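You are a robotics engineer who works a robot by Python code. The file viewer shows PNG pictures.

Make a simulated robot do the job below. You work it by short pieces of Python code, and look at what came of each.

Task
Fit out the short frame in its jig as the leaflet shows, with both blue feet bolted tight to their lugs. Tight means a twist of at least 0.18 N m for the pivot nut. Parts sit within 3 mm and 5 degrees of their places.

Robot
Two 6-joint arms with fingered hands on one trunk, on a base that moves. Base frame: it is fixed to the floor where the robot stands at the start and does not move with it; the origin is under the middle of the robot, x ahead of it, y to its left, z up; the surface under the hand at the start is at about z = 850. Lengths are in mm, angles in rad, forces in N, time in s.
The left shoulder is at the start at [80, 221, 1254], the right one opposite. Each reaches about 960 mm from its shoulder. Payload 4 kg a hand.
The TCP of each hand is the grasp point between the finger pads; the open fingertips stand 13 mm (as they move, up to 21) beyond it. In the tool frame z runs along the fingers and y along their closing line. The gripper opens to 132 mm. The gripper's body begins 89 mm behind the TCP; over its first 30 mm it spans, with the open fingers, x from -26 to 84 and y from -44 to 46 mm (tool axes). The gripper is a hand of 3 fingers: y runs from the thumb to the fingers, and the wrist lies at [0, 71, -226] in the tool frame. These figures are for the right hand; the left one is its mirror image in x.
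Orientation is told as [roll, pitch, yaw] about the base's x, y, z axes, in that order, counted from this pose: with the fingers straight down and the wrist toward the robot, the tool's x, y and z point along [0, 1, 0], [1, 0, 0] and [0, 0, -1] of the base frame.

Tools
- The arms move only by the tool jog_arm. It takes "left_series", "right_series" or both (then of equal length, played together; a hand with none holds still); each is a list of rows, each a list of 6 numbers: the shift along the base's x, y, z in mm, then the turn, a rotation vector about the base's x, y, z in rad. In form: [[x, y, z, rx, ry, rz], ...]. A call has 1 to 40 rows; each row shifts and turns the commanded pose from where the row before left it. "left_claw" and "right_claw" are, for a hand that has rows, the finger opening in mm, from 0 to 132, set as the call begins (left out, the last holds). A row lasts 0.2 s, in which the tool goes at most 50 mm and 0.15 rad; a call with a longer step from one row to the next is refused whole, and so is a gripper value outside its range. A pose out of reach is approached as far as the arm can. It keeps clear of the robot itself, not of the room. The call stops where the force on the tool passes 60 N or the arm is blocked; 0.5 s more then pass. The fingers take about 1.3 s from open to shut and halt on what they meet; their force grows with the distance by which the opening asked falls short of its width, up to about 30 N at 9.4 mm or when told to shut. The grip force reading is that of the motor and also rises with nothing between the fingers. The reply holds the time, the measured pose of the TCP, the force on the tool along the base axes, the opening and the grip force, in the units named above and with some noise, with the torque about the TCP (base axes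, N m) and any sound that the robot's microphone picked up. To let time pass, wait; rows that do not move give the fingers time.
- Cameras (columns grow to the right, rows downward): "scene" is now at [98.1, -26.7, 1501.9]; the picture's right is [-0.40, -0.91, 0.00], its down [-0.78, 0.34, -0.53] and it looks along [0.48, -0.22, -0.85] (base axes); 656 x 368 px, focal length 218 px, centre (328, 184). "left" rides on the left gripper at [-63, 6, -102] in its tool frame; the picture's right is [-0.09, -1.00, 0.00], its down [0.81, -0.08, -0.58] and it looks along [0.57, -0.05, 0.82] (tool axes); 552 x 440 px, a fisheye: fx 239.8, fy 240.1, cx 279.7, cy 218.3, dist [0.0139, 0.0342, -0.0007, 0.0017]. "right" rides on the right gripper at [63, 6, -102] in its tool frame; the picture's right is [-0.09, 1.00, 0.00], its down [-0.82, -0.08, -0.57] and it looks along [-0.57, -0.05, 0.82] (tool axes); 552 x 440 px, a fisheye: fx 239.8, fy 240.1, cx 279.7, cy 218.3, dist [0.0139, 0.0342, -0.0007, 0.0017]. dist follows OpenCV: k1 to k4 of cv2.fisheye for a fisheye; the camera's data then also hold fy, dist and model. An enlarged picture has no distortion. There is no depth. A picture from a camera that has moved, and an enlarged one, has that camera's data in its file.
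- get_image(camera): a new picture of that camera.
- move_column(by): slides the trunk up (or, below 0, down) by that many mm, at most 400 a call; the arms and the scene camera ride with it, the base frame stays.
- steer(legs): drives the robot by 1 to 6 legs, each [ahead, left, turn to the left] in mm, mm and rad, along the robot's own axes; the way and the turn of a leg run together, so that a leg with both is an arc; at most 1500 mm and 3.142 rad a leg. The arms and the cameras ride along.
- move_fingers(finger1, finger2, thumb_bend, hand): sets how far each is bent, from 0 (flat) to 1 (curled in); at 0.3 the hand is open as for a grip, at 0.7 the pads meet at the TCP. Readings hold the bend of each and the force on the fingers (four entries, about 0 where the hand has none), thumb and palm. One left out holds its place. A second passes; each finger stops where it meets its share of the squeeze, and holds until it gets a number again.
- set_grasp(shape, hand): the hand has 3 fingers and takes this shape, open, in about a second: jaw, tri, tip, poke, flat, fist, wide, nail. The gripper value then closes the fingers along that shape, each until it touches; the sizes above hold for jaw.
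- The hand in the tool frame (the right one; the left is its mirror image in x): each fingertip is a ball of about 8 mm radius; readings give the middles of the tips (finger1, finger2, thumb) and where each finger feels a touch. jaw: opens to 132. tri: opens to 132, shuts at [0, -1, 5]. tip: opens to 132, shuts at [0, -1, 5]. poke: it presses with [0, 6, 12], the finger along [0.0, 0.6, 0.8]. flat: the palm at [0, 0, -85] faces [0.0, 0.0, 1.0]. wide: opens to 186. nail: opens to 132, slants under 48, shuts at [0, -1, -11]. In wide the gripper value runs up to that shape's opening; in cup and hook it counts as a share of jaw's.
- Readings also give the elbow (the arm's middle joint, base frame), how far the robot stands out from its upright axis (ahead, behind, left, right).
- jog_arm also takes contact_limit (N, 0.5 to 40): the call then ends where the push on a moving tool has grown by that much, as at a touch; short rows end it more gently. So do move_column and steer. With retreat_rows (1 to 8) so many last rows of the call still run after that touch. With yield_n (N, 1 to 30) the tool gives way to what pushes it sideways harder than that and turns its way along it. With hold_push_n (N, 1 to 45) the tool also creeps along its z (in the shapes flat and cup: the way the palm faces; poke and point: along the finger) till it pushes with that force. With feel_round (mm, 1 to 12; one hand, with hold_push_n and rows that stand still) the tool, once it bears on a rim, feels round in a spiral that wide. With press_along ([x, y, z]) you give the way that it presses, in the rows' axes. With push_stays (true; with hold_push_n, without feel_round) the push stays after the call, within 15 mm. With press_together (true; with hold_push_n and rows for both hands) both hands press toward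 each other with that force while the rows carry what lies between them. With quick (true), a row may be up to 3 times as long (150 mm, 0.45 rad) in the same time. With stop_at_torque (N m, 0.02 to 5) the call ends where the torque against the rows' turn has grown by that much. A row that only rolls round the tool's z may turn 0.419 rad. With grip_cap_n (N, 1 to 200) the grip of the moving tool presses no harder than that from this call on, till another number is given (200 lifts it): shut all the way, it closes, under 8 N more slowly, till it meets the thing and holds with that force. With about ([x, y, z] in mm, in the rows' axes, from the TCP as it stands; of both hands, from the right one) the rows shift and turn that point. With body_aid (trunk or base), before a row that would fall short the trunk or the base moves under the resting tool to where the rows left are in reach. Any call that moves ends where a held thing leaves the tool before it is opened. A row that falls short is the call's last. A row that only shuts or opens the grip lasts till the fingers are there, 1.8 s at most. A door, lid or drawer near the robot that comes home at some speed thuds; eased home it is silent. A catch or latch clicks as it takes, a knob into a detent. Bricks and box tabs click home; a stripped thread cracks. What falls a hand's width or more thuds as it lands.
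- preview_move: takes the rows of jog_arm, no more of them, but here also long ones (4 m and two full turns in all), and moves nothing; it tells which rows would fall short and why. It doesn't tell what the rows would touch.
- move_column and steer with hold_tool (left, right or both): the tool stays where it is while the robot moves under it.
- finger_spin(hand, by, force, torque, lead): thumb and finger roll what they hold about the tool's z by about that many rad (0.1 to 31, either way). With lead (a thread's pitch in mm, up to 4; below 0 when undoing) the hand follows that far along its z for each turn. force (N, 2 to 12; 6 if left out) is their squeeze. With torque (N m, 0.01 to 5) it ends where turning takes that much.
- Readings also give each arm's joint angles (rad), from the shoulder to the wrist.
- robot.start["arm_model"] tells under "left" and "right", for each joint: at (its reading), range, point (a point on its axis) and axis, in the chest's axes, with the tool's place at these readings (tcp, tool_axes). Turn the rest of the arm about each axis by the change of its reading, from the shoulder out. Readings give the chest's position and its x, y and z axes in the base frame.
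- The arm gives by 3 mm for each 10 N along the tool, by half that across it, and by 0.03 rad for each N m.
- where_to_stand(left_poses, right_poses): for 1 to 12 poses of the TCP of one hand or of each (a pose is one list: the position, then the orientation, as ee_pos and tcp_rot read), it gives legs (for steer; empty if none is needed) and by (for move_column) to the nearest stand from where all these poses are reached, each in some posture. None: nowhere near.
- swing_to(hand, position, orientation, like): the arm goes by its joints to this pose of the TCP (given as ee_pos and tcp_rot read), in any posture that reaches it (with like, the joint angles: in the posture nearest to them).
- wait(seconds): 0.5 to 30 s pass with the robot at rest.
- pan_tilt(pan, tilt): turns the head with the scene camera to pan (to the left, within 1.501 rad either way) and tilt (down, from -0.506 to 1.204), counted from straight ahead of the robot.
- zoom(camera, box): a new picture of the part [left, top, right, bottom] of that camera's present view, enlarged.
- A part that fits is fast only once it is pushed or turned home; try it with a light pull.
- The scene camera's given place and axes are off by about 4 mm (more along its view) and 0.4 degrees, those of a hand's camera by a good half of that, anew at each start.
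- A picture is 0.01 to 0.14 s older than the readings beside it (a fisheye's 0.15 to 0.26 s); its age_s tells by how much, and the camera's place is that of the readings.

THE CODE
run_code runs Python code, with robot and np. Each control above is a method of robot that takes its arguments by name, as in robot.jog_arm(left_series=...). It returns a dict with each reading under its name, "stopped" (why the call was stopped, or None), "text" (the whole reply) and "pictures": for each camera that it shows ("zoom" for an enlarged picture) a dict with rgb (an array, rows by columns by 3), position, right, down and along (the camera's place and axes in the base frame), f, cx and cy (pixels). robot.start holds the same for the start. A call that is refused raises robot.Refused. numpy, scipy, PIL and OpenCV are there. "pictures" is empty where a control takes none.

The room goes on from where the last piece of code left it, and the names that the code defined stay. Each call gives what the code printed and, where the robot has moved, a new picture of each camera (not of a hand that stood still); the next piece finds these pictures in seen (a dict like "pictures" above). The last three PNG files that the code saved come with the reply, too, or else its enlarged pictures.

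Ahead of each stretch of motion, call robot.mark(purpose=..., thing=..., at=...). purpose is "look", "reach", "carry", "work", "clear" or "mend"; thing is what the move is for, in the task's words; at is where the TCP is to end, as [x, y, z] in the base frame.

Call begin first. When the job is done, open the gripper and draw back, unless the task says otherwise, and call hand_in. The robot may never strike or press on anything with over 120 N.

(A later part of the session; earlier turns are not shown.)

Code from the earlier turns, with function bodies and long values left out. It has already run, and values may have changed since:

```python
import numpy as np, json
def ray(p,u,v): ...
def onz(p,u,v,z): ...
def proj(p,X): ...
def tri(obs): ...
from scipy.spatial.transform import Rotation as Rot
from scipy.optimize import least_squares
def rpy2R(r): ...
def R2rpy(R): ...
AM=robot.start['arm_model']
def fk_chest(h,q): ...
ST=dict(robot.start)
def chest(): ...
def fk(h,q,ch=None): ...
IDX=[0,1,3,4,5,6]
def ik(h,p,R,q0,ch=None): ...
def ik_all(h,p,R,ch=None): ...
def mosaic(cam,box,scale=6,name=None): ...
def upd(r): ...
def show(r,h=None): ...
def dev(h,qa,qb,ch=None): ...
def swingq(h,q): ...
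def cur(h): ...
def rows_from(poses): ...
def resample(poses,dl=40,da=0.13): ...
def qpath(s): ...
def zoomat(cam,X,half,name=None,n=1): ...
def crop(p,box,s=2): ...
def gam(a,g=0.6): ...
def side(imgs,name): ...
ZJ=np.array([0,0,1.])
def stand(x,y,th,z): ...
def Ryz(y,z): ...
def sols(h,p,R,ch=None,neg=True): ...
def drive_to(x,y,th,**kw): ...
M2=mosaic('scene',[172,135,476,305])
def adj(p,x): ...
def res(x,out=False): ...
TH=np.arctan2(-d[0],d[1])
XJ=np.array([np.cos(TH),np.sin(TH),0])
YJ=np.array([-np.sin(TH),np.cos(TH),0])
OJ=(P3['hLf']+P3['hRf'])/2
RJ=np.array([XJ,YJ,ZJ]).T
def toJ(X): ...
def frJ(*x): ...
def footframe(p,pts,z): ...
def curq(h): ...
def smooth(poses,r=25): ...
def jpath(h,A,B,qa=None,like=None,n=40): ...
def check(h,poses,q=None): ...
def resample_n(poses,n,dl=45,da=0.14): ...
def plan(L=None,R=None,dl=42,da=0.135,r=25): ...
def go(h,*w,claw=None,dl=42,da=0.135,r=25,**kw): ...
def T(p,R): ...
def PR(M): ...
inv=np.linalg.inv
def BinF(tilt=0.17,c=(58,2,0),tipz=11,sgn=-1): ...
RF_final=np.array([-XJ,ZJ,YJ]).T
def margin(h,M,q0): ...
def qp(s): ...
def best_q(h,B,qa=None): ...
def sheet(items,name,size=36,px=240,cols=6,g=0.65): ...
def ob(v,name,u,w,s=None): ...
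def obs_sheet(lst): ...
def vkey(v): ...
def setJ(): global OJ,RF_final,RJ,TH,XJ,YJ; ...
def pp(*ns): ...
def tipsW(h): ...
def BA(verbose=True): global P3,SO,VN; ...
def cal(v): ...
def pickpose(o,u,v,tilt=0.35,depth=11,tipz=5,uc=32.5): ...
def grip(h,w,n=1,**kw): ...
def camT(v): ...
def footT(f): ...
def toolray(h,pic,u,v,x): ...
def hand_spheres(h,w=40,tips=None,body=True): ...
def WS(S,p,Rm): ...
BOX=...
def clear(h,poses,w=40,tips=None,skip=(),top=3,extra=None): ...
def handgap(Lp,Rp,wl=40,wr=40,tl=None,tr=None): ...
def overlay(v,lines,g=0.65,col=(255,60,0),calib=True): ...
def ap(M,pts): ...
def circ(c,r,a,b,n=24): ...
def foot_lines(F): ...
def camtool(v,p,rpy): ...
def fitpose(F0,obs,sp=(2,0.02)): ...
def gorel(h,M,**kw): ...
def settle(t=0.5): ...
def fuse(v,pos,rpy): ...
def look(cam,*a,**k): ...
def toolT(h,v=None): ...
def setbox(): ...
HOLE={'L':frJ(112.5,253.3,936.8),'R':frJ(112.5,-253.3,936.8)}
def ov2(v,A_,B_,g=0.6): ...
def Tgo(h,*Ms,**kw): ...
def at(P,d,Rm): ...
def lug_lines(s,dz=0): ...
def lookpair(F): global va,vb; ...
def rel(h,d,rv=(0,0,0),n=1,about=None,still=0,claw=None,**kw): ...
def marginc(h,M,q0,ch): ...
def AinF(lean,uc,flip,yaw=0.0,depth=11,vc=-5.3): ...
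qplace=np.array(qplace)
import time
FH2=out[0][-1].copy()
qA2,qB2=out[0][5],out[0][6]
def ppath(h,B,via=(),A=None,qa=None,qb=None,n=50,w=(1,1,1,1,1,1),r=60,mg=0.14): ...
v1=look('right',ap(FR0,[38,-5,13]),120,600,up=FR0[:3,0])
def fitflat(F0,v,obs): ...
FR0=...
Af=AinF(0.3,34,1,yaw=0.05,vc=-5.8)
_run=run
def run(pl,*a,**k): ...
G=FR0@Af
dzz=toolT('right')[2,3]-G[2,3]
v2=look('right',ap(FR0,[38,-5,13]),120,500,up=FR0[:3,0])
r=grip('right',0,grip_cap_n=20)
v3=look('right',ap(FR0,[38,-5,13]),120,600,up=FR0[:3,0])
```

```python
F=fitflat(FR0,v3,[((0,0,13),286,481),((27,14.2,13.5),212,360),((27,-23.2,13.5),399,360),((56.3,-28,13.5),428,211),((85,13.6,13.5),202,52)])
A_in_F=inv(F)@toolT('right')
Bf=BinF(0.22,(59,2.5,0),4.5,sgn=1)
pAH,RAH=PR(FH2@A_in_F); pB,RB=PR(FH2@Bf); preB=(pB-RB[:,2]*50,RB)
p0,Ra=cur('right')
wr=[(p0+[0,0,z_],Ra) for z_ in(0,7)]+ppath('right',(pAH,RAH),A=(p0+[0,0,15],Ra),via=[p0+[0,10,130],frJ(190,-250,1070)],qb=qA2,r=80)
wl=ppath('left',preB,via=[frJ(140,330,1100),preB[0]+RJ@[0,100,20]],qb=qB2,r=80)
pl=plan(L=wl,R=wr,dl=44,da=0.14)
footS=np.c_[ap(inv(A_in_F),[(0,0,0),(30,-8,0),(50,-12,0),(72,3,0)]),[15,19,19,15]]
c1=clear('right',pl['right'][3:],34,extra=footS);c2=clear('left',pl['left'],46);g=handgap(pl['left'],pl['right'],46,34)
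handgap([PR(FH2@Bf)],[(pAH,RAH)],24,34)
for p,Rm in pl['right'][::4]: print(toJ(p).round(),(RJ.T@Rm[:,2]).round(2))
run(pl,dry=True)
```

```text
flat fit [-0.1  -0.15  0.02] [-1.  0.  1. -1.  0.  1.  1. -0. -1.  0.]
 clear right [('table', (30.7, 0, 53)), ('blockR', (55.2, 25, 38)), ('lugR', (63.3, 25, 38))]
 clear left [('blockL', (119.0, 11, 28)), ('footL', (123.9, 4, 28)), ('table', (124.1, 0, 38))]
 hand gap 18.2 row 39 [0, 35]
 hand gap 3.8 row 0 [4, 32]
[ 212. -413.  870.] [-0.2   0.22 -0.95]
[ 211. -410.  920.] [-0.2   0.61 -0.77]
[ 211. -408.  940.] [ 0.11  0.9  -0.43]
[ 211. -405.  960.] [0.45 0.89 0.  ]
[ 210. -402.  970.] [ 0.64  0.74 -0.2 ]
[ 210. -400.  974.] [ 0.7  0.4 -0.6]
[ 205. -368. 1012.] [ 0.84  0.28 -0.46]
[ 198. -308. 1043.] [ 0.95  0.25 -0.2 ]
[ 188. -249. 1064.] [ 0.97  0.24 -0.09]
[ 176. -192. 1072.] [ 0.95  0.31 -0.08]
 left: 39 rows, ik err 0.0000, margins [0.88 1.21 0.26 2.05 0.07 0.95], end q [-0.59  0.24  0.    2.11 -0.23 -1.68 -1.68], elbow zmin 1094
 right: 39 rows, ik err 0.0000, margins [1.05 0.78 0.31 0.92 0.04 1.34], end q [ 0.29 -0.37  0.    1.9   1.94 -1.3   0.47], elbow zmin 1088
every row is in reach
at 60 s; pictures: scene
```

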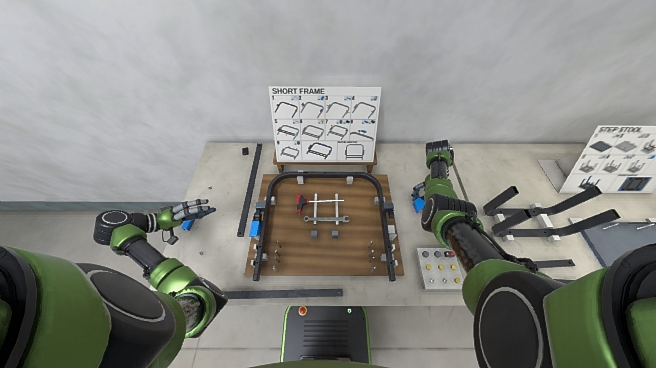

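```python
def _skew(a): return np.array([[0,-a[2],a[1]],[a[2],0,-a[0]],[-a[1],a[0],0]])
_K={}
for h in('left','right'):
    m=AM[h]; u_,_,vt=np.linalg.svd(np.array(m['tool_axes']).T)
    _K[h]=([(_skew(np.array(m['axis'][i])/np.linalg.norm(m['axis'][i])),np.array(m['point'][i],float),m['at'][i]) for i in IDX],np.array(m['tcp'],float),u_@vt)
def fkv(h,Q,ch=None):
    """Q (n,6) -> p (n,3), R (n,3,3), elbow (n,3), wrist (n,3)"""
    c,C=ch or chest(); n=len(Q); R=np.tile(C,(n,1,1)); t=np.tile(c,(n,1)); J,tcp,T0=_K[h]; pts=[]
    for k,(K,p,a) in enumerate(J):
        th=(Q[:,k]-a)[:,None,None]; Ri=np.eye(3)+np.sin(th)*K+(1-np.cos(th))*(K@K)
        pts.append(R@p+t); t=t+np.einsum('nij,nj->ni',R,p-Ri@p); R=R@Ri
    return R@tcp+t,R@T0,pts[2],pts[4]
def fk(h,q,ch=None):
    p,R,e,w=fkv(h,np.array(q,float)[IDX][None],ch); pts=np.zeros((7,3));pts[3]=e[0];pts[5]=w[0]
    return p[0],R[0],pts
def boxdist(X,skip=()):
    lo=np.array([b[0] for n,b in BOX.items() if n not in skip],float);hi=np.array([b[1] for n,b in BOX.items() if n not in skip],float)
    d=np.maximum(lo-X[...,None,:],X[...,None,:]-hi); return (np.linalg.norm(np.maximum(d,0),axis=-1)+np.minimum(d.max(-1),0)).min(-1)
def opath(h,B,A=None,qa=None,qb=None,w=40,extra=None,gap=35,n=16,other=None,lift=0,keep=None):
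    """smooth joint path from pose A to pose B that keeps off the boxes"""
    A=A or cur(h); qa=ik(h,A[0],A[1],curq(h) if qa is None else qa)[0]
    if qb is None: qb=best_q(h,B,qa)
    else:
        qb,e=ik(h,B[0],B[1],qb); assert e<3e-3,('goal out of reach',e,qb)
    a,b=qa[IDX],qb[IDX]; S=hand_spheres(h,w)[[0,5,10,14,19,24,28,33,38,42,44,46,48,49,50,51,52]]
    if extra is not None: S=np.vstack([S,extra])
    rg=np.array(AM[h]['range'])[IDX].copy(); rg[2,0]=0.2; s=np.linspace(0,1,n)
    lo=np.minimum(rg[:,0]+0.12,np.minimum(a,b)); hi=np.maximum(rg[:,1]-0.12,np.maximum(a,b))
    def geo(Q):
        p,R,e,wr_=fkv(h,Q); W=np.einsum('nij,kj->nki',R,S[:,:3])+p[:,None]
        W=np.concatenate([W,e[:,None],((e+wr_)/2)[:,None]],1); rad=np.r_[S[:,3],65,50]
        D=boxdist((W-OJ)@RJ)-rad
        if other is not None: D=np.minimum(D,(np.linalg.norm(W[:,:,None]-other[None,None,:,:3],axis=-1)-other[:,3]).min(-1)-rad)
        return p,R,D
    p_,R_,D_=geo(np.array([a,b])); da,db=D_[0],D_[1]
    need=np.minimum(gap,np.minimum(da[None]+s[:,None]*260,db[None]+(1-s[:,None])*260))
    def f(x):
        Q=np.vstack([a,x.reshape(-1,6),b]); p,R,D=geo(Q)
        r=[np.diff(Q,axis=0)*1.0,np.diff(Q,2,axis=0)*2.5,np.diff(p,axis=0)/170,np.diff(p,2,axis=0)/60,np.diff(R,axis=0)*0.5,np.maximum(0,need-D)/25,np.maximum(0,lo-Q)*12,np.maximum(0,Q-hi)*12]
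        if lift: r.append(np.maximum(0,(p[0,2]*(1-s)+p[-1,2]*s+lift*np.sin(np.pi*s)**0.7)-p[:,2])/40)
        return np.concatenate([k.ravel() for k in r])
    x=least_squares(f,(a+(b-a)*s[1:-1,None]).ravel(),max_nfev=40).x
    from scipy.interpolate import CubicSpline
    Q=CubicSpline(s,np.vstack([a,x.reshape(-1,6),b]))(np.linspace(0,1,61)); p,R,_,_=fkv(h,Q)
    out=[(p[i],R[i]) for i in range(len(Q))]; out[0]=A; out[-1]=B
    return out
def desc(ps,k=4): print(' | '.join('%s z%s'%(toJ(p).round().astype(int).tolist(),(RJ.T@Rm[:,2]).round(1).tolist()) for p,Rm in ps[::k]))
t0=time.time()
wr=[(p0+[0,0,z_],Ra) for z_ in(0,7)]+opath('right',(pAH,RAH),A=(p0+[0,0,15],Ra),qb=qA2,extra=footS,gap=45)
wl=opath('left',preB,qb=qB2,other=WS(hand_spheres('right',34),pAH,RAH))
print(time.time()-t0)
pl=plan(L=wl,R=wr,dl=44,da=0.14); desc(pl['right'],3); desc(pl['left'],4)
c1=clear('right',pl['right'][2:],34,extra=footS);c2=clear('left',pl['left'],46);g=handgap(pl['left'],pl['right'],46,34)
run(pl,dry=True)
```

```text
3.8085105419158936
[212, -413, 870] z[-0.2, 0.2, -1.0] | [261, -392, 918] z[0.1, 0.4, -0.9] | [288, -357, 947] z[0.4, 0.6, -0.7] | [291, -313, 974] z[0.6, 0.6, -0.5] | [276, -270, 1001] z[0.8, 0.6, -0.3] | [249, -229, 1025] z[0.9, 0.5, -0.1] | [215, -193, 1046] z[0.9, 0.4, -0.1] | [178, -161, 1067] z[0.9, 0.4, -0.1]
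[101, 395, 1032] z[0.4, -0.9, -0.1] | [131, 305, 1044] z[0.2, -0.9, -0.3] | [153, 213, 1061] z[0.1, -0.9, -0.4] | [168, 120, 1081] z[0.0, -0.8, -0.6] | [176, 27, 1103] z[0.0, -0.7, -0.7] | [176, -67, 1125] z[0.1, -0.7, -0.7]
 clear right [('table', (29.9, 0, 54)), ('blockR', (44.0, 11, 40)), ('tubeR', (48.8, 7, 56))]
 clear left [('blockL', (56.7, 6, 28)), ('footL', (64.3, 5, 28)), ('lugL', (67.0, 5, 28))]
 hand gap 18.2 row 22 [0, 35]
 left: 22 rows, ik err 0.0000, margins [0.88 1.27 0.43 2.05 0.07 0.95], end q [-0.59  0.24  0.    2.11 -0.23 -1.68 -1.68], elbow zmin 1098
 right: 22 rows, ik err 0.0000, margins [1.37 0.78 0.63 0.92 0.02 1.77], end q [ 0.29 -0.37  0.    1.9   1.94 -1.3   0.47], elbow zmin 1089
every row is in reach
at 60 s; pictures: scene
```

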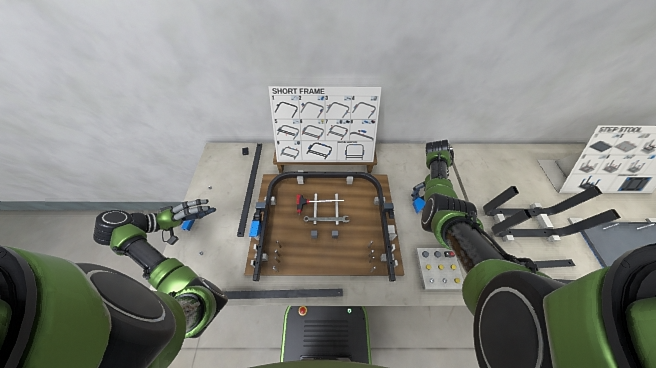

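```python
robot.mark(purpose='carry',thing='right blue foot (turn it, pass it to the left hand)',at=pAH.round().tolist())
r=run(pl,lc=46,still=1)
F=toolT('right')@inv(A_in_F)
va=look('left',ap(F,[45,5,0]),110,600,up=-F[:3,0]); vb=look('right',ap(F,[42,-3,10]),110,600,up=-F[:3,0])
side([overlay(va,foot_lines(F)),overlay(vb,foot_lines(F))],'d.png')
```

```text
left: 22 rows, ik err 0.0000, margins [0.88 1.27 0.43 2.05 0.07 0.95], end q [-0.59  0.24  0.    2.11 -0.23 -1.68 -1.68], elbow zmin 1098
 right: 22 rows, ik err 0.0000, margins [1.37 0.78 0.63 0.92 0.02 1.77], end q [ 0.29 -0.37  0.    1.9   1.94 -1.3   0.47], elbow zmin 1089
t=66.1 stop=None
 left pos [600.2, -381.2, 1133.8] rot [0.683, -0.319, -2.654] F [0.4, 0.7, 0.2] T [0.0, -0.02, -0.01] w 45.5 gf 0.1 q [-0.6, 0.24, 0.0, 2.11, -0.24, -1.68, -1.68]
 right pos [588.6, -414.4, 1074.2] rot [1.448, 0.692, -1.366] F [0.3, -0.4, -0.4] T [-0.01, 0.02, -0.01] w 32.6 gf 20.4 q [0.29, -0.37, 0.0, 1.9, 1.94, -1.31, 0.48]
  >> left joints allow a turn about the tool's z of: [1.222, -0.349] | right joints allow a turn about the tool's z of: [1.047, -4.712]
  left J [ 173.3 -116.3 1133.8]  miss(J) [ 0.1 -2.9 -1.7] rot miss [ 1. -3.  2.]
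  right J [ 166.5 -150.8 1074.2]  miss(J) [ 1.2 -0.2  1.1] rot miss [ 0.  3. -2.]
at 66 s; pictures: scene, right, left, d.png
```

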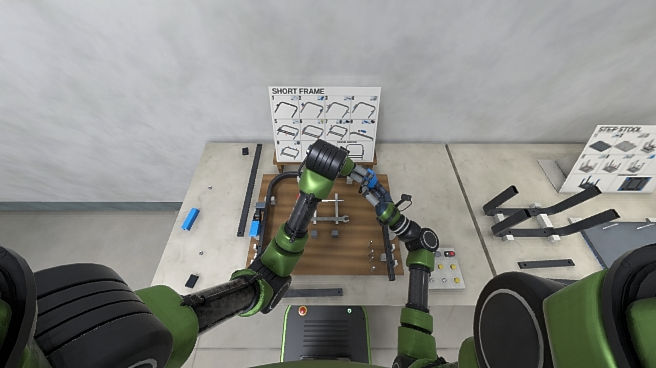

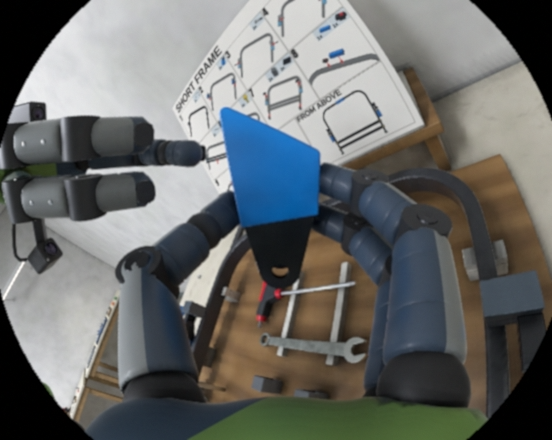

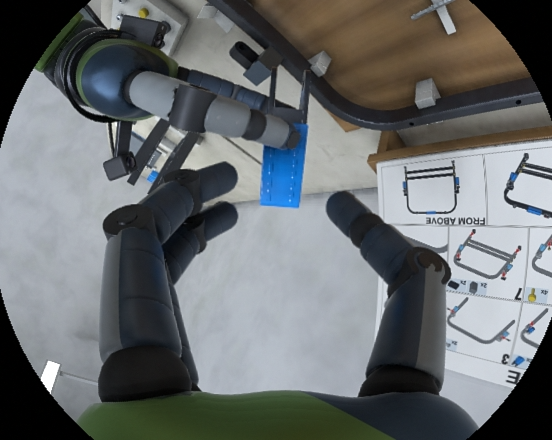

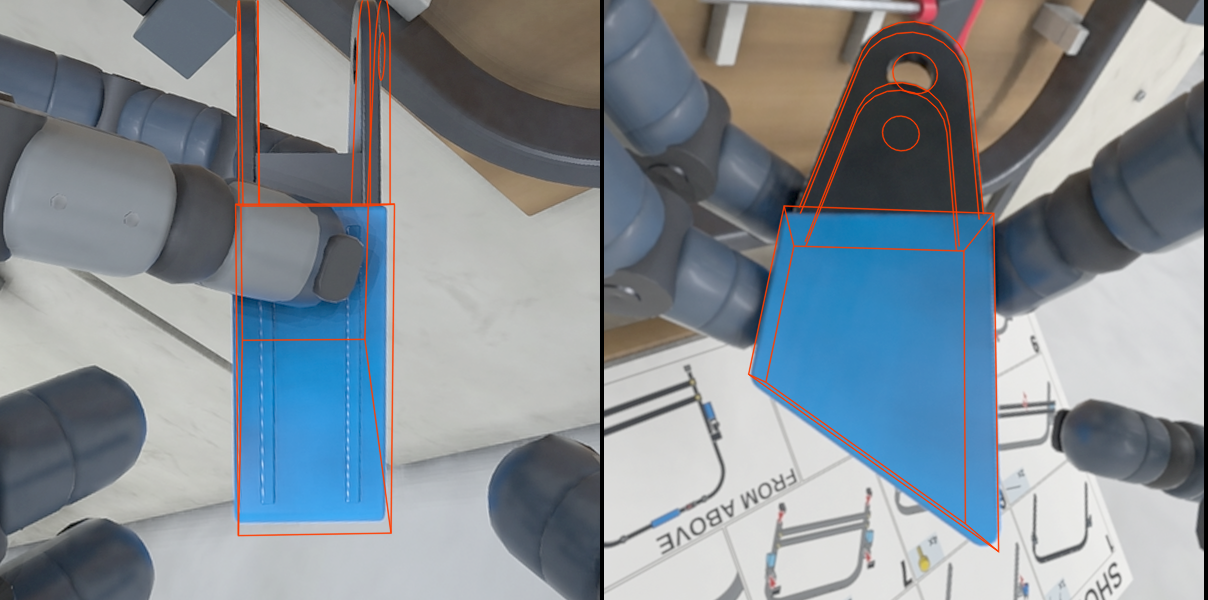

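```python
F=F@T([0,0,0.8],np.eye(3))
Bf=BinF(0.26,(59,4,0),4.5,sgn=1)
g=handgap([PR(F@T([0,z_,0],np.eye(3))@Bf) for z_ in(0,10,20,30)],[PR(toolT('right'))]*4,46,34); g=handgap([PR(F@Bf)],[PR(toolT('right'))],24,34)
robot.mark(purpose='reach',thing='right blue foot (take it over with the left hand)',at=(F@Bf)[:3,3].round().tolist())
r=Tgo('left',F@Bf,dl=14,still=1)
print(ap(inv(F)@toolT('left'),ST['left_fingertips']))
va=look('left',ap(F,[45,5,0]),110,500,up=-F[:3,0]); vb=look('right',ap(F,[42,-3,10]),110,500,up=-F[:3,0])
side([overlay(va,foot_lines(F)),overlay(vb,foot_lines(F))],'d.png')
```

```text
hand gap 1.2 row 3 [0, 34]
 hand gap 4.0 row 0 [3, 32]
 left: 4 rows, ik err 0.0000, margins [1.23 1.39 0.47 2.6  0.33 1.33], end q [-0.64  0.27  0.    1.96 -0.26 -1.61 -1.64], elbow zmin 1111
t=67.3 stop=None
 left pos [604.8, -412.3, 1102.1] rot [0.639, -0.325, -2.654] F [-0.8, 0.7, 0.4] T [0.03, 0.0, 0.02] w 45.5 gf 0.1 q [-0.64, 0.27, 0.0, 1.97, -0.26, -1.62, -1.64]
  >> left joints allow a turn about the tool's z of: [1.222, -0.524]
  left J [ 182.3 -146.4 1102.1]  miss(J) [0.3 0.  1.1] rot miss [1. 1. 1.]
[[ 47.13   7.05  31.88]
 [ 71.11   1.14  30.74]
 [ 59.85   5.91 -31.64]]
at 67 s; pictures: scene, left, d.png
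```

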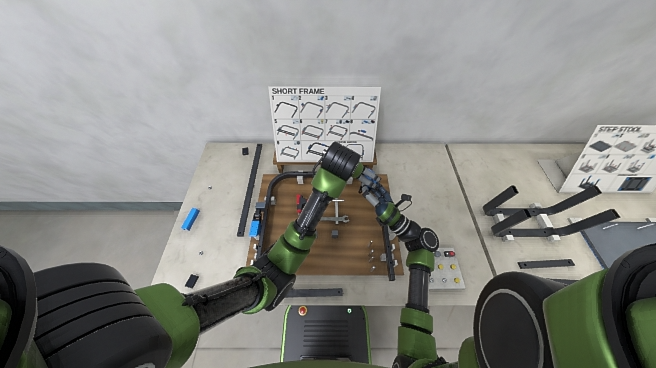

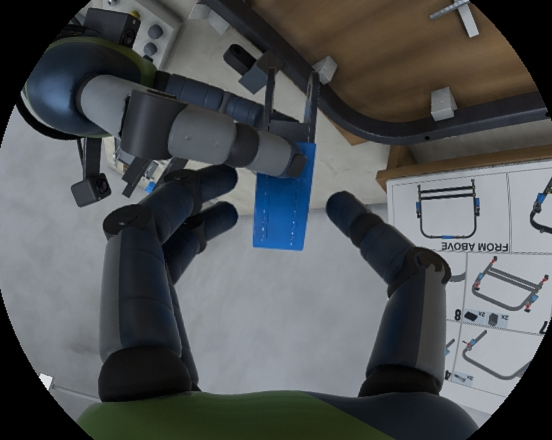

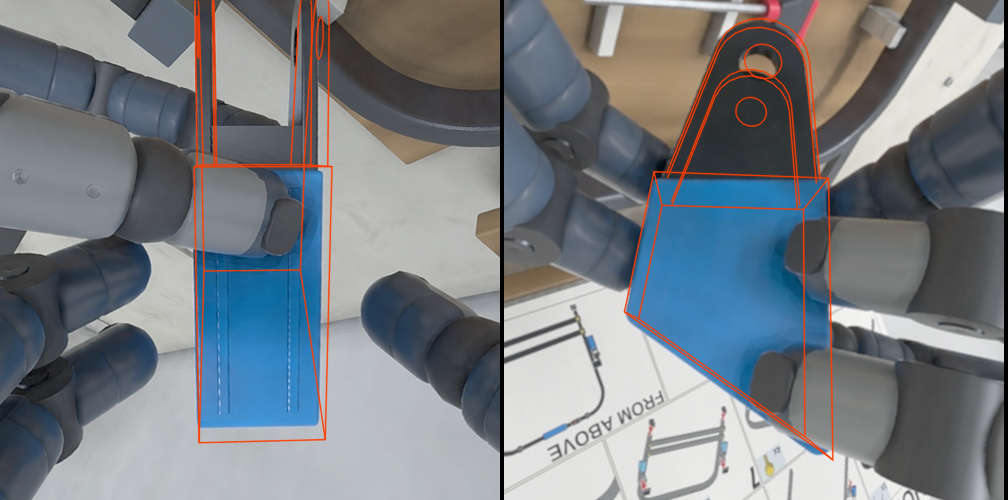

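```python
def ball(v,X,r=8):
    d=np.array(X)-v['position']; d/=np.linalg.norm(d); a=np.cross(d,[0.3,0.2,0.9]);a/=np.linalg.norm(a); return circ(X,r,a,np.cross(d,a))
tw=ap(toolT('left'),ST['left_fingertips'])
vb=look('right',ap(F,[58,5,20]),70,700,up=-F[:3,0])
side([ov2(vb,foot_lines(F),[ball(vb,X) for X in tw],0.6)],'d.png')
```

```text
at 67 s; pictures: d.png
```

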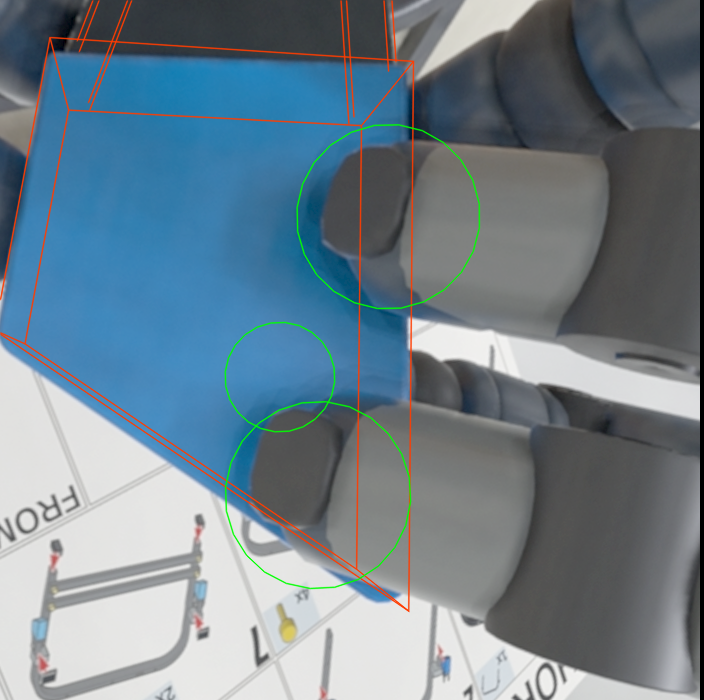

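```python
d=RJ.T@(F[:3,:3]@[-0.7,-2.5,0.5])
r=rel('left',d)
r=grip('left',0,grip_cap_n=30)
assert min(r['left_finger forces'][:2])>5
B_in_F2=inv(F@T([-0.7,-2.2,0.7],np.eye(3)))@toolT('left')
robot.mark(purpose='clear',thing='right blue foot (right hand lets go)',at=cur('right')[0].round().tolist())
r=grip('right',50)
F=toolT('left')@inv(B_in_F2)
va=look('left',ap(F,[35,5,0]),120,500,up=-F[:3,0]); vb=look('right',ap(F,[42,-3,10]),110,500,up=-F[:3,0])
side([overlay(va,foot_lines(F)),overlay(vb,foot_lines(F))],'d.png')
```

```text
t=67.9 stop=None
 left pos [603.9, -412.7, 1100.8] rot [0.638, -0.328, -2.653] F [-0.4, 0.2, 0.1] T [0.03, 0.02, 0.0] w 45.5 gf 0.0 q [-0.64, 0.27, 0.0, 1.96, -0.26, -1.62, -1.64]
  >> left joints allow a turn about the tool's z of: [1.222, -0.524]
  J [ 181.4 -147.  1100.8] F(J) [-0.4  0.1  0.1]
t=69.5 stop=None
 left pos [604.2, -412.7, 1100.4] rot [0.639, -0.326, -2.655] F [1.4, 0.7, 0.6] T [-0.05, -0.01, -0.04] w 22.7 gf 29.8 q [-0.64, 0.27, 0.0, 1.96, -0.26, -1.62, -1.64]
  >> left joints allow a turn about the tool's z of: [1.222, -0.524]
  tips [[-12.5, 19.5, 5.0], [12.9, 19.5, 5.2], [0.2, -18.1, 2.8]] forces [13.0, 14.4, 0.1, 0.0, 29.5, 0.0]
t=71.6 stop=None
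 right pos [588.1, -413.3, 1073.3] rot [1.45, 0.694, -1.365] F [-0.1, 0.1, -0.1] T [0.02, -0.03, 0.0] w 49.8 gf 0.1 q [0.29, -0.37, 0.0, 1.9, 1.94, -1.3, 0.48]
  >> right joints allow a turn about the tool's z of: [1.047, -4.712]
  tips [[11.9, 32.3, 4.8], [-12.2, 32.9, 5.6], [0.1, -33.8, 4.2]] forces [0.1, 0.1, 0.1, 0.1, 0.1, 0.1]
at 72 s; pictures: scene, right, left, d.png
```

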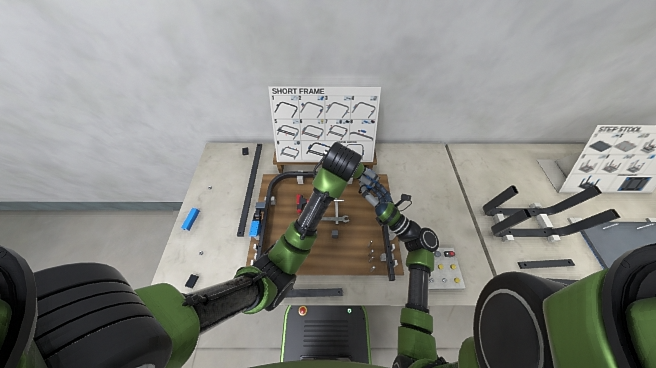

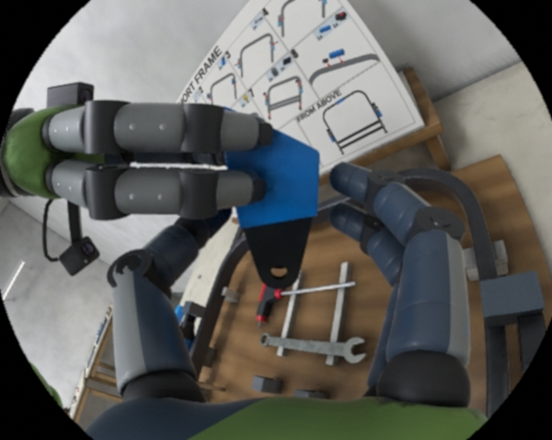

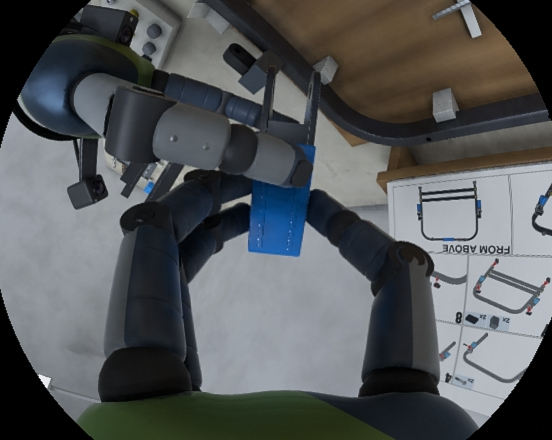

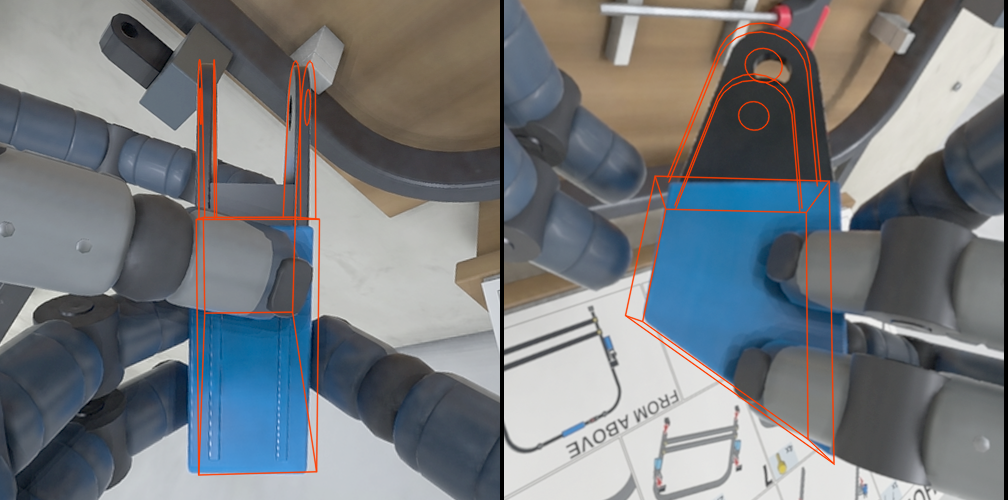

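```python
FW=13.2;EO=12.6;EI=9.3
F2=fitpose(F,[(vb,(0,0,12.6),772-504,70),(vb,(27.3,14,13.2),839-504,182),(vb,(27.3,-23,13.2),668-504,182),(vb,(56.3,-27.8,13.2),641-504,320),(vb,(85,13.6,13.2),846-504,462),
 (va,(-10.6,0,11),207,63),(va,(-10.6,0,-11),301,64),(va,(27.5,14,-13.2),313,226),(va,(83.5,13,13.2),188,472),(va,(83.5,13,-13.2),307,472)],sp=(4,0.05))
B_in_F2=inv(F2)@toolT('left'); print(B_in_F2.round(2))
M2k=cal(M2)
for n,px in dict(boltA=(1575,866),boltB=(1654,866),pin1=(1554,783),pin2=(1631,783),pin3=(1707,783),pin4=(1732,866),bump1=(1536,703),bump2=(1611,703),sw=(1686,703),plNL=(1530,916),plFL=(1482,668),plFR=(1707,669),plNR=(1783,916)).items():
    print(n,[toJ(onz(M2k,*px,z_)).round(0).tolist() for z_ in(880,900)],end=' ')
print(toJ(onz(M2k,1521,922,849.5)),toJ(onz(M2k,1470,680,849.5)))
```

```text
fit [0.5 2.2 0.3] [ 32. -19.   9.] res mm [-0.1 -0.7 -0.1  0.  -0.5 -0.4 -0.7 -0.4  0.6  1.1  0.3 -0.6 -0.  -0.3  0.4 -0.2  0.4  0.4  0.1  0.7]
[[ 0.96  0.02 -0.27 59.83]
 [-0.27  0.03 -0.96  7.04]
 [-0.01  1.    0.04 -1.83]
 [ 0.    0.    0.    1.  ]]
boltA [[-104.0, -376.0, 880.0], [-107.0, -367.0, 900.0]] boltB [[-104.0, -421.0, 880.0], [-107.0, -411.0, 900.0]] pin1 [[-59.0, -376.0, 880.0], [-63.0, -367.0, 900.0]] pin2 [[-59.0, -421.0, 880.0], [-63.0, -411.0, 900.0]] pin3 [[-59.0, -466.0, 880.0], [-63.0, -454.0, 900.0]] pin4 [[-104.0, -466.0, 880.0], [-107.0, -454.0, 900.0]] bump1 [[-13.0, -376.0, 880.0], [-18.0, -367.0, 900.0]] bump2 [[-13.0, -422.0, 880.0], [-18.0, -411.0, 900.0]] sw [[-13.0, -467.0, 880.0], [-18.0, -456.0, 900.0]] plNL [[-130.0, -345.0, 880.0], [-132.0, -336.0, 900.0]] plFL [[8.0, -348.0, 880.0], [2.0, -340.0, 900.0]] plFR [[8.0, -486.0, 880.0], [2.0, -474.0, 900.0]] plNR [[-130.0, -486.0, 880.0], [-132.0, -474.0, 900.0]] [-129.98 -351.43  849.5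 ] [   9.03 -351.73  849.5 ]
at 72 s; pictures: none, as the robot has not moved
```

```python
def Rdown(ydeg,lean=(0,0)):
    """fingers down; tool y at this heading in the jig's axes; lean = tool z's (X,Y) components"""
    a=np.radians(ydeg); return Ryz(RJ@[np.cos(a),np.sin(a),0],RJ@[lean[0],lean[1],-1])
def yaws(h,P,angs=range(-180,180,30),lean=(0,0),ch=None):
    for a in angs:
        c=[q for q in ik_all(h,P,Rdown(a,lean),ch) if q[5]<0]
        print(a,[q[IDX].round(2).tolist() for q in c],end='; ')
    print()
yaws('right',frJ(-104,-421,885)); yaws('left',frJ(-104,-376,885))
print(margin('right',T(frJ(112,-290,937),Ryz(ZJ,YJ)),[0.61,0.4,0,0.93,0.71,-1.85,-2.16]),margin('left',T(frJ(112,290,937),Ryz(ZJ,-YJ)),[0.61,0.4,0,0.93,0.71,-1.85,-2.16]))
```

```text
-180 [[1.19, -0.47, 2.14, 0.65, -1.41, 1.93]]; -150 [[1.21, -0.37, 2.08, 0.7, -1.78, 1.53]]; -120 []; -90 []; -60 []; -30 []; 0 []; 30 [[0.65, -0.32, 2.04, -0.69, -1.94, -1.35]]; 60 [[0.62, -0.42, 2.11, -0.7, -1.6, -1.72]]; 90 [[0.69, -0.52, 2.17, -0.56, -1.22, -2.18]]; 120 [[0.86, -0.57, 2.2, -0.15, -0.94, -2.92]]; 150 [[1.07, -0.55, 2.19, 0.39, -1.05, 2.5]]; 
-180 [[-1.44, 0.66, 0.78, -0.7, -1.38, -1.58]]; -150 []; -120 []; -90 []; -60 []; -30 []; 0 []; 30 [[-1.21, 0.65, 0.79, 0.71, -1.37, 1.61]]; 60 [[-1.24, 0.52, 1.02, 0.58, -1.11, 2.14]]; 90 [[-1.29, 0.45, 1.13, 0.23, -0.91, 2.79]]; 120 [[-1.36, 0.45, 1.13, -0.25, -0.92, -2.74]]; 150 [[-1.42, 0.52, 1.01, -0.59, -1.13, -2.1]]; 
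(np.float64(0.09472176654850784), array([ 0.67,  0.27,  0.  ,  1.1 ,  0.69, -1.91, -2.19])) (np.float64(0.09380908166532431), array([ 0.69,  0.3 ,  0.  ,  1.05,  0.68, -1.91, -2.22]))
at 72 s; pictures: none, as the robot has not moved
```

```python
def driveJ(X,Y,th=None,**kw):
    cj=toJ(ST['chest position']); d=RJ@np.array([X-cj[0],Y-cj[1],0]); x0,y0,t0=ST['robot x, y, heading']
    t0=np.arctan2(ST['chest axes'][0][1],ST['chest axes'][0][0]); dth=0 if th is None else TH+th-t0
    v=Rot.from_euler('z',-t0-dth/2).as_matrix()@d
    r=robot.steer(legs=[[round(float(v[0]),1),round(float(v[1]),1),round(float(dth),4)]],**kw); show(r); print('chest J',toJ(r['chest position']).round(1)); return r
ch=(chest()[0]+RJ@[-35,-180,0],chest()[1])
obsR=(frJ(95,-400,1000),Ryz(ZJ,RJ@[0.3,0.94,-0.15]))
print(marginc('right',T(*obsR),[0.6,0.3,0,1.3,0.7,-1.8,-2.0],ch),marginc('left',at(HOLE['R'],[0,0,25],RF_final)@B_in_F2,qplace,ch),marginc('right',T(frJ(-104,-421,885),Rdown(80)),[0.3,-0.5,0,2.2,-0.6,-1.3,-2.0],ch),marginc('left',T(frJ(-104,-376,885),Rdown(60)),[-1,0,0,1.6,0.6,-1.2,2.1],ch))
p0,Ra=cur('right')
robot.mark(purpose='clear',thing='right blue foot (right hand draws back)',at=(p0-Ra[:,2]*70).round().tolist())
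r=go('right',(p0-Ra[:,2]*40,Ra),(p0-Ra[:,2]*70+RJ@[0,-25,-10],Ra),dl=25)
robot.mark(purpose='carry',thing='right blue foot, to its lug',at=(at(HOLE['R'],[0,0,25],RF_final)@B_in_F2)[:3,3].round().tolist())
r=driveJ(-363,-182)
```

```text
(0.16, [0.55, -0.03, 0.0, 1.75, 0.73, -1.84, -1.65]) (0.57, [-0.68, -0.03, 0.0, 2.0, 0.36, -1.35, 2.21]) (0.07, [-0.28, -0.48, 0.0, 2.15, -0.67, -1.93, -1.27]) (0.62, [-1.01, 0.08, 0.0, 1.65, 0.62, -1.39, 2.05])
 right: 4 rows, ik err 0.0000, margins [1.25 0.7  0.62 0.92 0.38 2.45], end q [ 0.62 -0.46  0.    1.94  1.91 -1.62  0.55], elbow zmin 1102
t=72.2 stop=None
 right pos [574.0, -417.4, 1075.5] rot [1.45, 0.694, -1.365] F [0.4, -0.9, -0.2] T [-0.02, -0.02, 0.01] w 49.8 gf 0.1 q [0.33, -0.4, 0.0, 1.92, 1.94, -1.34, 0.49]
  >> right hand out of reach, approached as far as the arm can: row 1 (row 1: the arm would meet the robot's body; short by 7.0 mm and 0.0 rad) | right joints allow a turn about the tool's z of: [0.0, -4.538]
  right J [ 152.5 -155.9 1075.5]  miss(J) [50.1 47.8  5.7] rot miss [0. 0. 0.]
t=73.6 stop=None
 left pos [544.9, -582.4, 1100.9] rot [0.636, -0.322, -2.65] F [-0.6, 0.0, -0.4] T [0.03, -0.01, 0.02] w 22.7 gf 30.0 q [-0.64, 0.27, 0.0, 1.97, -0.26, -1.62, -1.64]
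 right pos [513.9, -588.4, 1075.5] rot [1.454, 0.695, -1.36] F [0.0, 0.4, -0.5] T [0.0, -0.01, 0.04] w 49.8 gf 0.1 q [0.32, -0.4, 0.0, 1.93, 1.94, -1.34, 0.48]
chest J [-364.6 -188.8 1464.9]
at 74 s; pictures: scene, right, left
```

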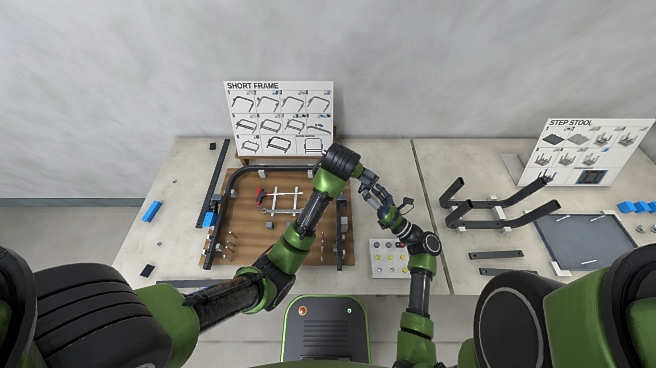

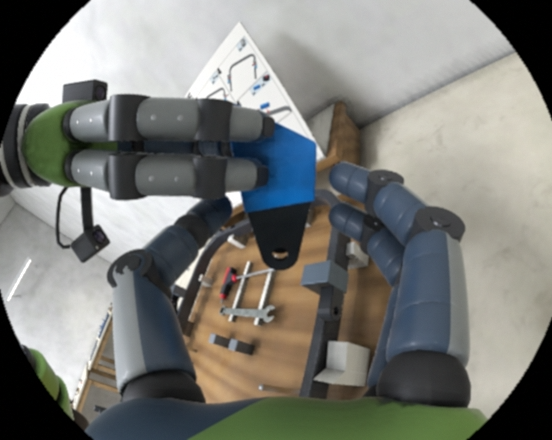

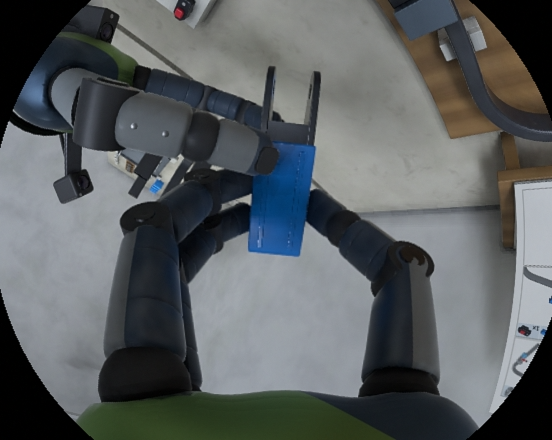

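```python
for h in('left','right'): AM[h]['range'][1][0]=-0.46
def run(pl,lc=None,rc=None,dry=False,still=0,**kw):
    rows={h:rows_from(w)+[[0]*6]*still for h,w in pl.items()}
    ok=all([check(h,w) for h,w in pl.items()])
    tx=robot.preview_move(**{h+'_series':v[:40] for h,v in rows.items()})['text'].split('\n')
    bad=[l for l in tx if 'short' in l]
    if dry or bad: print([l[:300] for l in bad] or tx[0])
    if dry: return not bad
    if bad: raise RuntimeError('move not run')
    n=len(next(iter(rows.values())))
    for i in range(0,n,40):
        a={h+'_series':v[i:i+40] for h,v in rows.items()}
        if lc is not None and 'left' in rows: a['left_claw']=lc
        if rc is not None and 'right' in rows: a['right_claw']=rc
        r=robot.jog_arm(**a,**kw); upd(r)
        if r['stopped']: break
    show(r,list(pl)[0] if len(pl)==1 else None)
    for h,w in pl.items():
        p,Rm=cur(h); print('  %s J %s  miss(J) %s rot miss %s'%(h,toJ(p).round(1),(RJ.T@(p-w[-1][0])).round(1),(Rot.from_matrix(Rm@w[-1][1].T).as_rotvec()*1000).round()))
    if 'out of reach' in r['text'] or (r['stopped'] and 'contact_limit' not in kw): raise RuntimeError('move ended short')
    return r
def show(r,h=None):
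    upd(r)
    s='t=%.1f stop=%s'%(r['time_s'],r['stopped'])
    for hh in ([h] if h else ['left','right']):
        if hh+'_ee_pos' in r:
            s+='\n %s J%s F(J)%s T(J)%s w %.1f gf %.1f q %s'%(hh,toJ(r[hh+'_ee_pos']).round(1).tolist(),(RJ.T@r[hh+'_contact_force']).round(1).tolist(),(RJ.T@r[hh+'_torque']).round(2).tolist(),r[hh+'_width'],r[hh+'_finger_force'],np.round(r[hh+'_joint angles'],2)[IDX].tolist())
    extra=[l for l in r['text'].split('\n') if not l.startswith(('left_','right_','time_s','trunk travel','robot x','stands out','chest ','head pan')) and 'joints allow a turn' not in l]
    if extra: s+='\n  >> '+' | '.join(extra)
    print(s); return r
def delay(ps,n,before=0,dl=44,da=0.14):
    """resample to its own pace, then pad to n rows"""
    q=[ps[0]]*before+resample(ps,dl,da); return q+[q[-1]]*(n+1-len(q))
def both(wl,wr,bl=0,br=0,dl=44,da=0.14):
    nl=len(resample(wl,dl,da))-1+bl; nr=len(resample(wr,dl,da))-1+br; n=max(nl,nr)
    return {'left':[wl[0]]*bl+resample_n(wl,n-bl,dl,da),'right':[wr[0]]*br+resample_n(wr,n-br,dl,da)}
F=toolT('left')@inv(B_in_F2); pl0,Rl0=cur('left')
footS=np.c_[ap(inv(B_in_F2),[(0,0,0),(30,-8,0),(50,-12,0),(72,3,0)]),[15,19,19,15]]
preL=PR(at(HOLE['R'],[0,0,26],RF_final)@B_in_F2)
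A1=(pl0-F[:3,2]*35,Rl0); B1=(preL[0]+[0,0,25],preL[1])
wl=[(pl0,Rl0),(pl0-F[:3,2]*17,Rl0)]+opath('left',B1,A=A1,qb=qplace,extra=footS,w=24,other=WS(hand_spheres('right',50),*cur('right')),gap=40)+[preL]
obsR=(frJ(95,-410,1000),Ryz(ZJ,RJ@[0.3,0.94,-0.15]))
wr=opath('right',obsR,qb=np.array([0.55,-0.03,0,1.75,0.73,-1.84,-1.65]),w=50)
pl=both(wl,wr,0,3); desc(pl['left']);desc(pl['right'])
c1=clear('left',pl['left'],24,extra=footS);c2=clear('right',pl['right'],50);g=handgap(pl['left'][2:],pl['right'][2:],24,50)
run(pl,dry=True)
```

```text
[147, -323, 1101] z[0.1, -0.6, -0.8] | [191, -282, 1096] z[0.3, -0.7, -0.6] | [197, -260, 1094] z[0.5, -0.7, -0.5] | [188, -242, 1087] z[0.7, -0.6, -0.4] | [166, -228, 1078] z[0.8, -0.4, -0.4] | [133, -222, 1066] z[0.8, -0.2, -0.5] | [95, -226, 1047] z[0.7, -0.0, -0.7] | [61, -244, 1014] z[0.4, 0.0, -0.9]
[118, -334, 1076] z[0.9, 0.4, -0.1] | [118, -335, 1073] z[0.9, 0.4, -0.1] | [118, -342, 1062] z[0.9, 0.4, 0.0] | [117, -350, 1051] z[0.9, 0.4, 0.1] | [115, -359, 1040] z[0.8, 0.5, 0.1] | [111, -371, 1028] z[0.7, 0.7, 0.1] | [106, -385, 1017] z[0.6, 0.8, 0.1] | [99, -401, 1006] z[0.4, 0.9, -0.1]
 clear left [('lugR', (-1.9, 30, 53)), ('wedgeR', (4.9, 30, 55)), ('blockR', (9.1, 30, 53))]
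 clear right [('plate', (56.7, 24, 43)), ('lugR', (92.7, 17, 31)), ('table', (93.1, 30, 38))]
 hand gap 22.4 row 0 [6, 28]
 left: 30 rows, ik err 0.0000, margins [1.18 0.39 0.37 2.5  0.38 0.8 ], end q [-0.68 -0.02  0.    2.    0.36 -1.35  2.21], elbow zmin 1090
 right: 30 rows, ik err 0.0000, margins [1.29 0.06 0.64 0.93 0.14 1.34], end q [ 0.58 -0.01  0.    1.74  0.72 -1.86 -1.67], elbow zmin 1087
every row is in reach
at 74 s; pictures: scene
```

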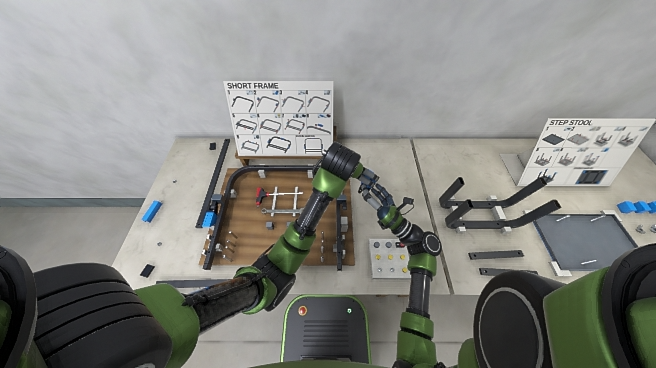

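```python
pl['left'][-1]=(pl['left'][-1][0]+[0,0,2],pl['left'][-1][1])
robot.mark(purpose='carry',thing='right blue foot, to its lug',at=pl['left'][-1][0].round().tolist())
r=run(pl,still=1)
def lookpairR(F,size=80):
    global va,vb
    va=look('left',ap(F,[14,0,0]),size,650,up=XJ); vb=look('right',ap(F,[25,-15,-10]),100,650,up=ZJ)
    side([ov2(va,foot_lines(F),lug_lines(-1),0.5),ov2(vb,foot_lines(F),lug_lines(-1))],'d.png')
    c_=cal(va); print('F',toJ(F[:3,3]).round(1),(Rot.from_matrix(RF_final.T@F[:3,:3]).as_rotvec()*1000).round(),'nadir',proj(c_,c_['position']-ZJ*100).round(),'cam',toJ(c_['position']).round(1))
F=toolT('left')@inv(B_in_F2); lookpairR(F,100)
```

```text
left: 30 rows, ik err 0.0000, margins [1.18 0.39 0.37 2.5  0.38 0.79], end q [-0.68 -0.02  0.    2.    0.36 -1.36  2.21], elbow zmin 1090
 right: 30 rows, ik err 0.0000, margins [1.29 0.06 0.64 0.93 0.14 1.34], end q [ 0.58 -0.01  0.    1.74  0.72 -1.86 -1.67], elbow zmin 1087
t=80.2 stop=None
 left J[55.0, -253.4, 971.6] F(J)[-0.9, -0.2, -0.1] T(J)[0.03, -0.01, -0.01] w 22.7 gf 30.1 q [-0.7, -0.02, 2.0, 0.34, -1.36, 2.23]
 right J[97.4, -407.5, 1000.1] F(J)[0.6, -0.0, -0.7] T(J)[-0.01, -0.03, -0.03] w 49.8 gf 0.0 q [0.59, -0.01, 1.74, 0.73, -1.87, -1.68]
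  left J [  55.  -253.4  971.6]  miss(J) [ 2.5  1.9 -0.5] rot miss [7. 2. 4.]
  right J [  97.4 -407.5 1000.1]  miss(J) [2.4 2.5 0.1] rot miss [-0.  1.  2.]
F [ 114.7 -251.8  964.8] [-6.  3.  3.] nadir [328. 407.] cam [  89.3 -249.8 1086.2]
at 80 s; pictures: scene, right, left, d.png
```

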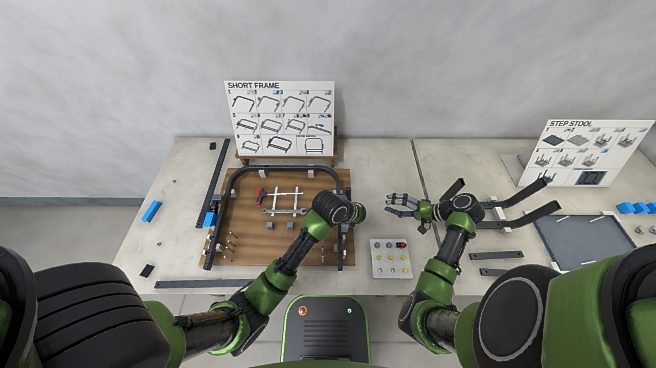

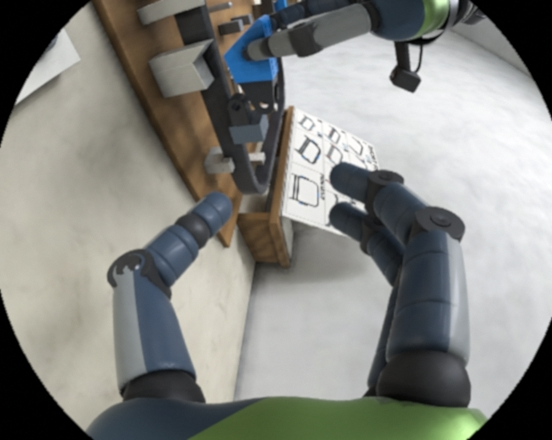

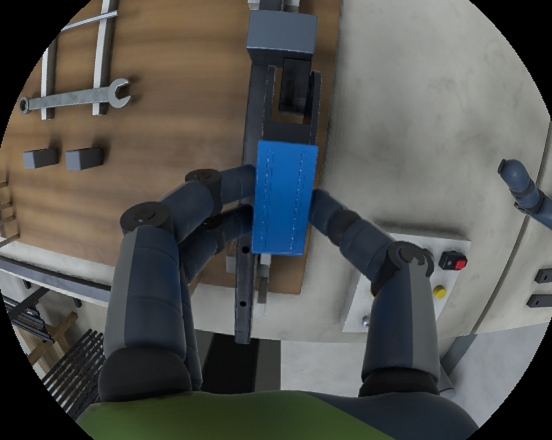

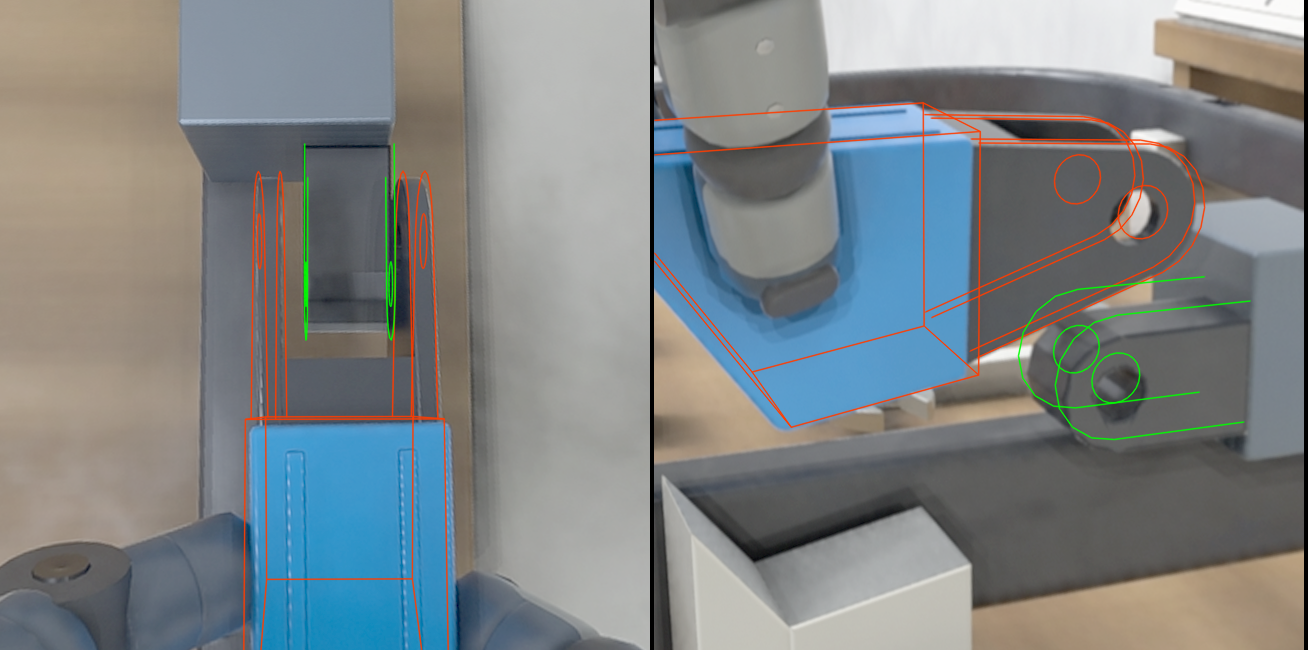

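```python
F4=T(frJ(113.3,-252.2,965.8),RF_final@Rot.from_rotvec([-0.045,0,0]).as_matrix()); B_in_F2=inv(F4)@toolT('left')
r=rel('left',[-1.0,-1.3,-6.5],[-0.045,0,0],n=2,about=F4[:3,3],still=1)
F=toolT('left')@inv(B_in_F2); lookpairR(F,70)
```

```text
t=81.1 stop=None
 left J[53.3, -253.8, 965.5] F(J)[-0.4, -0.6, -0.5] T(J)[0.01, 0.03, -0.02] w 23.0 gf 30.3 q [-0.68, -0.04, 2.0, 0.39, -1.31, 2.2]
  J [  53.3 -253.8  965.5] F(J) [-0.4 -0.6 -0.5]
F [ 111.7 -252.6  959.2] [0. 0. 2.] nadir [271. 427.] cam [  87.9 -244.8 1079.4]
at 81 s; pictures: scene, left, d.png
```

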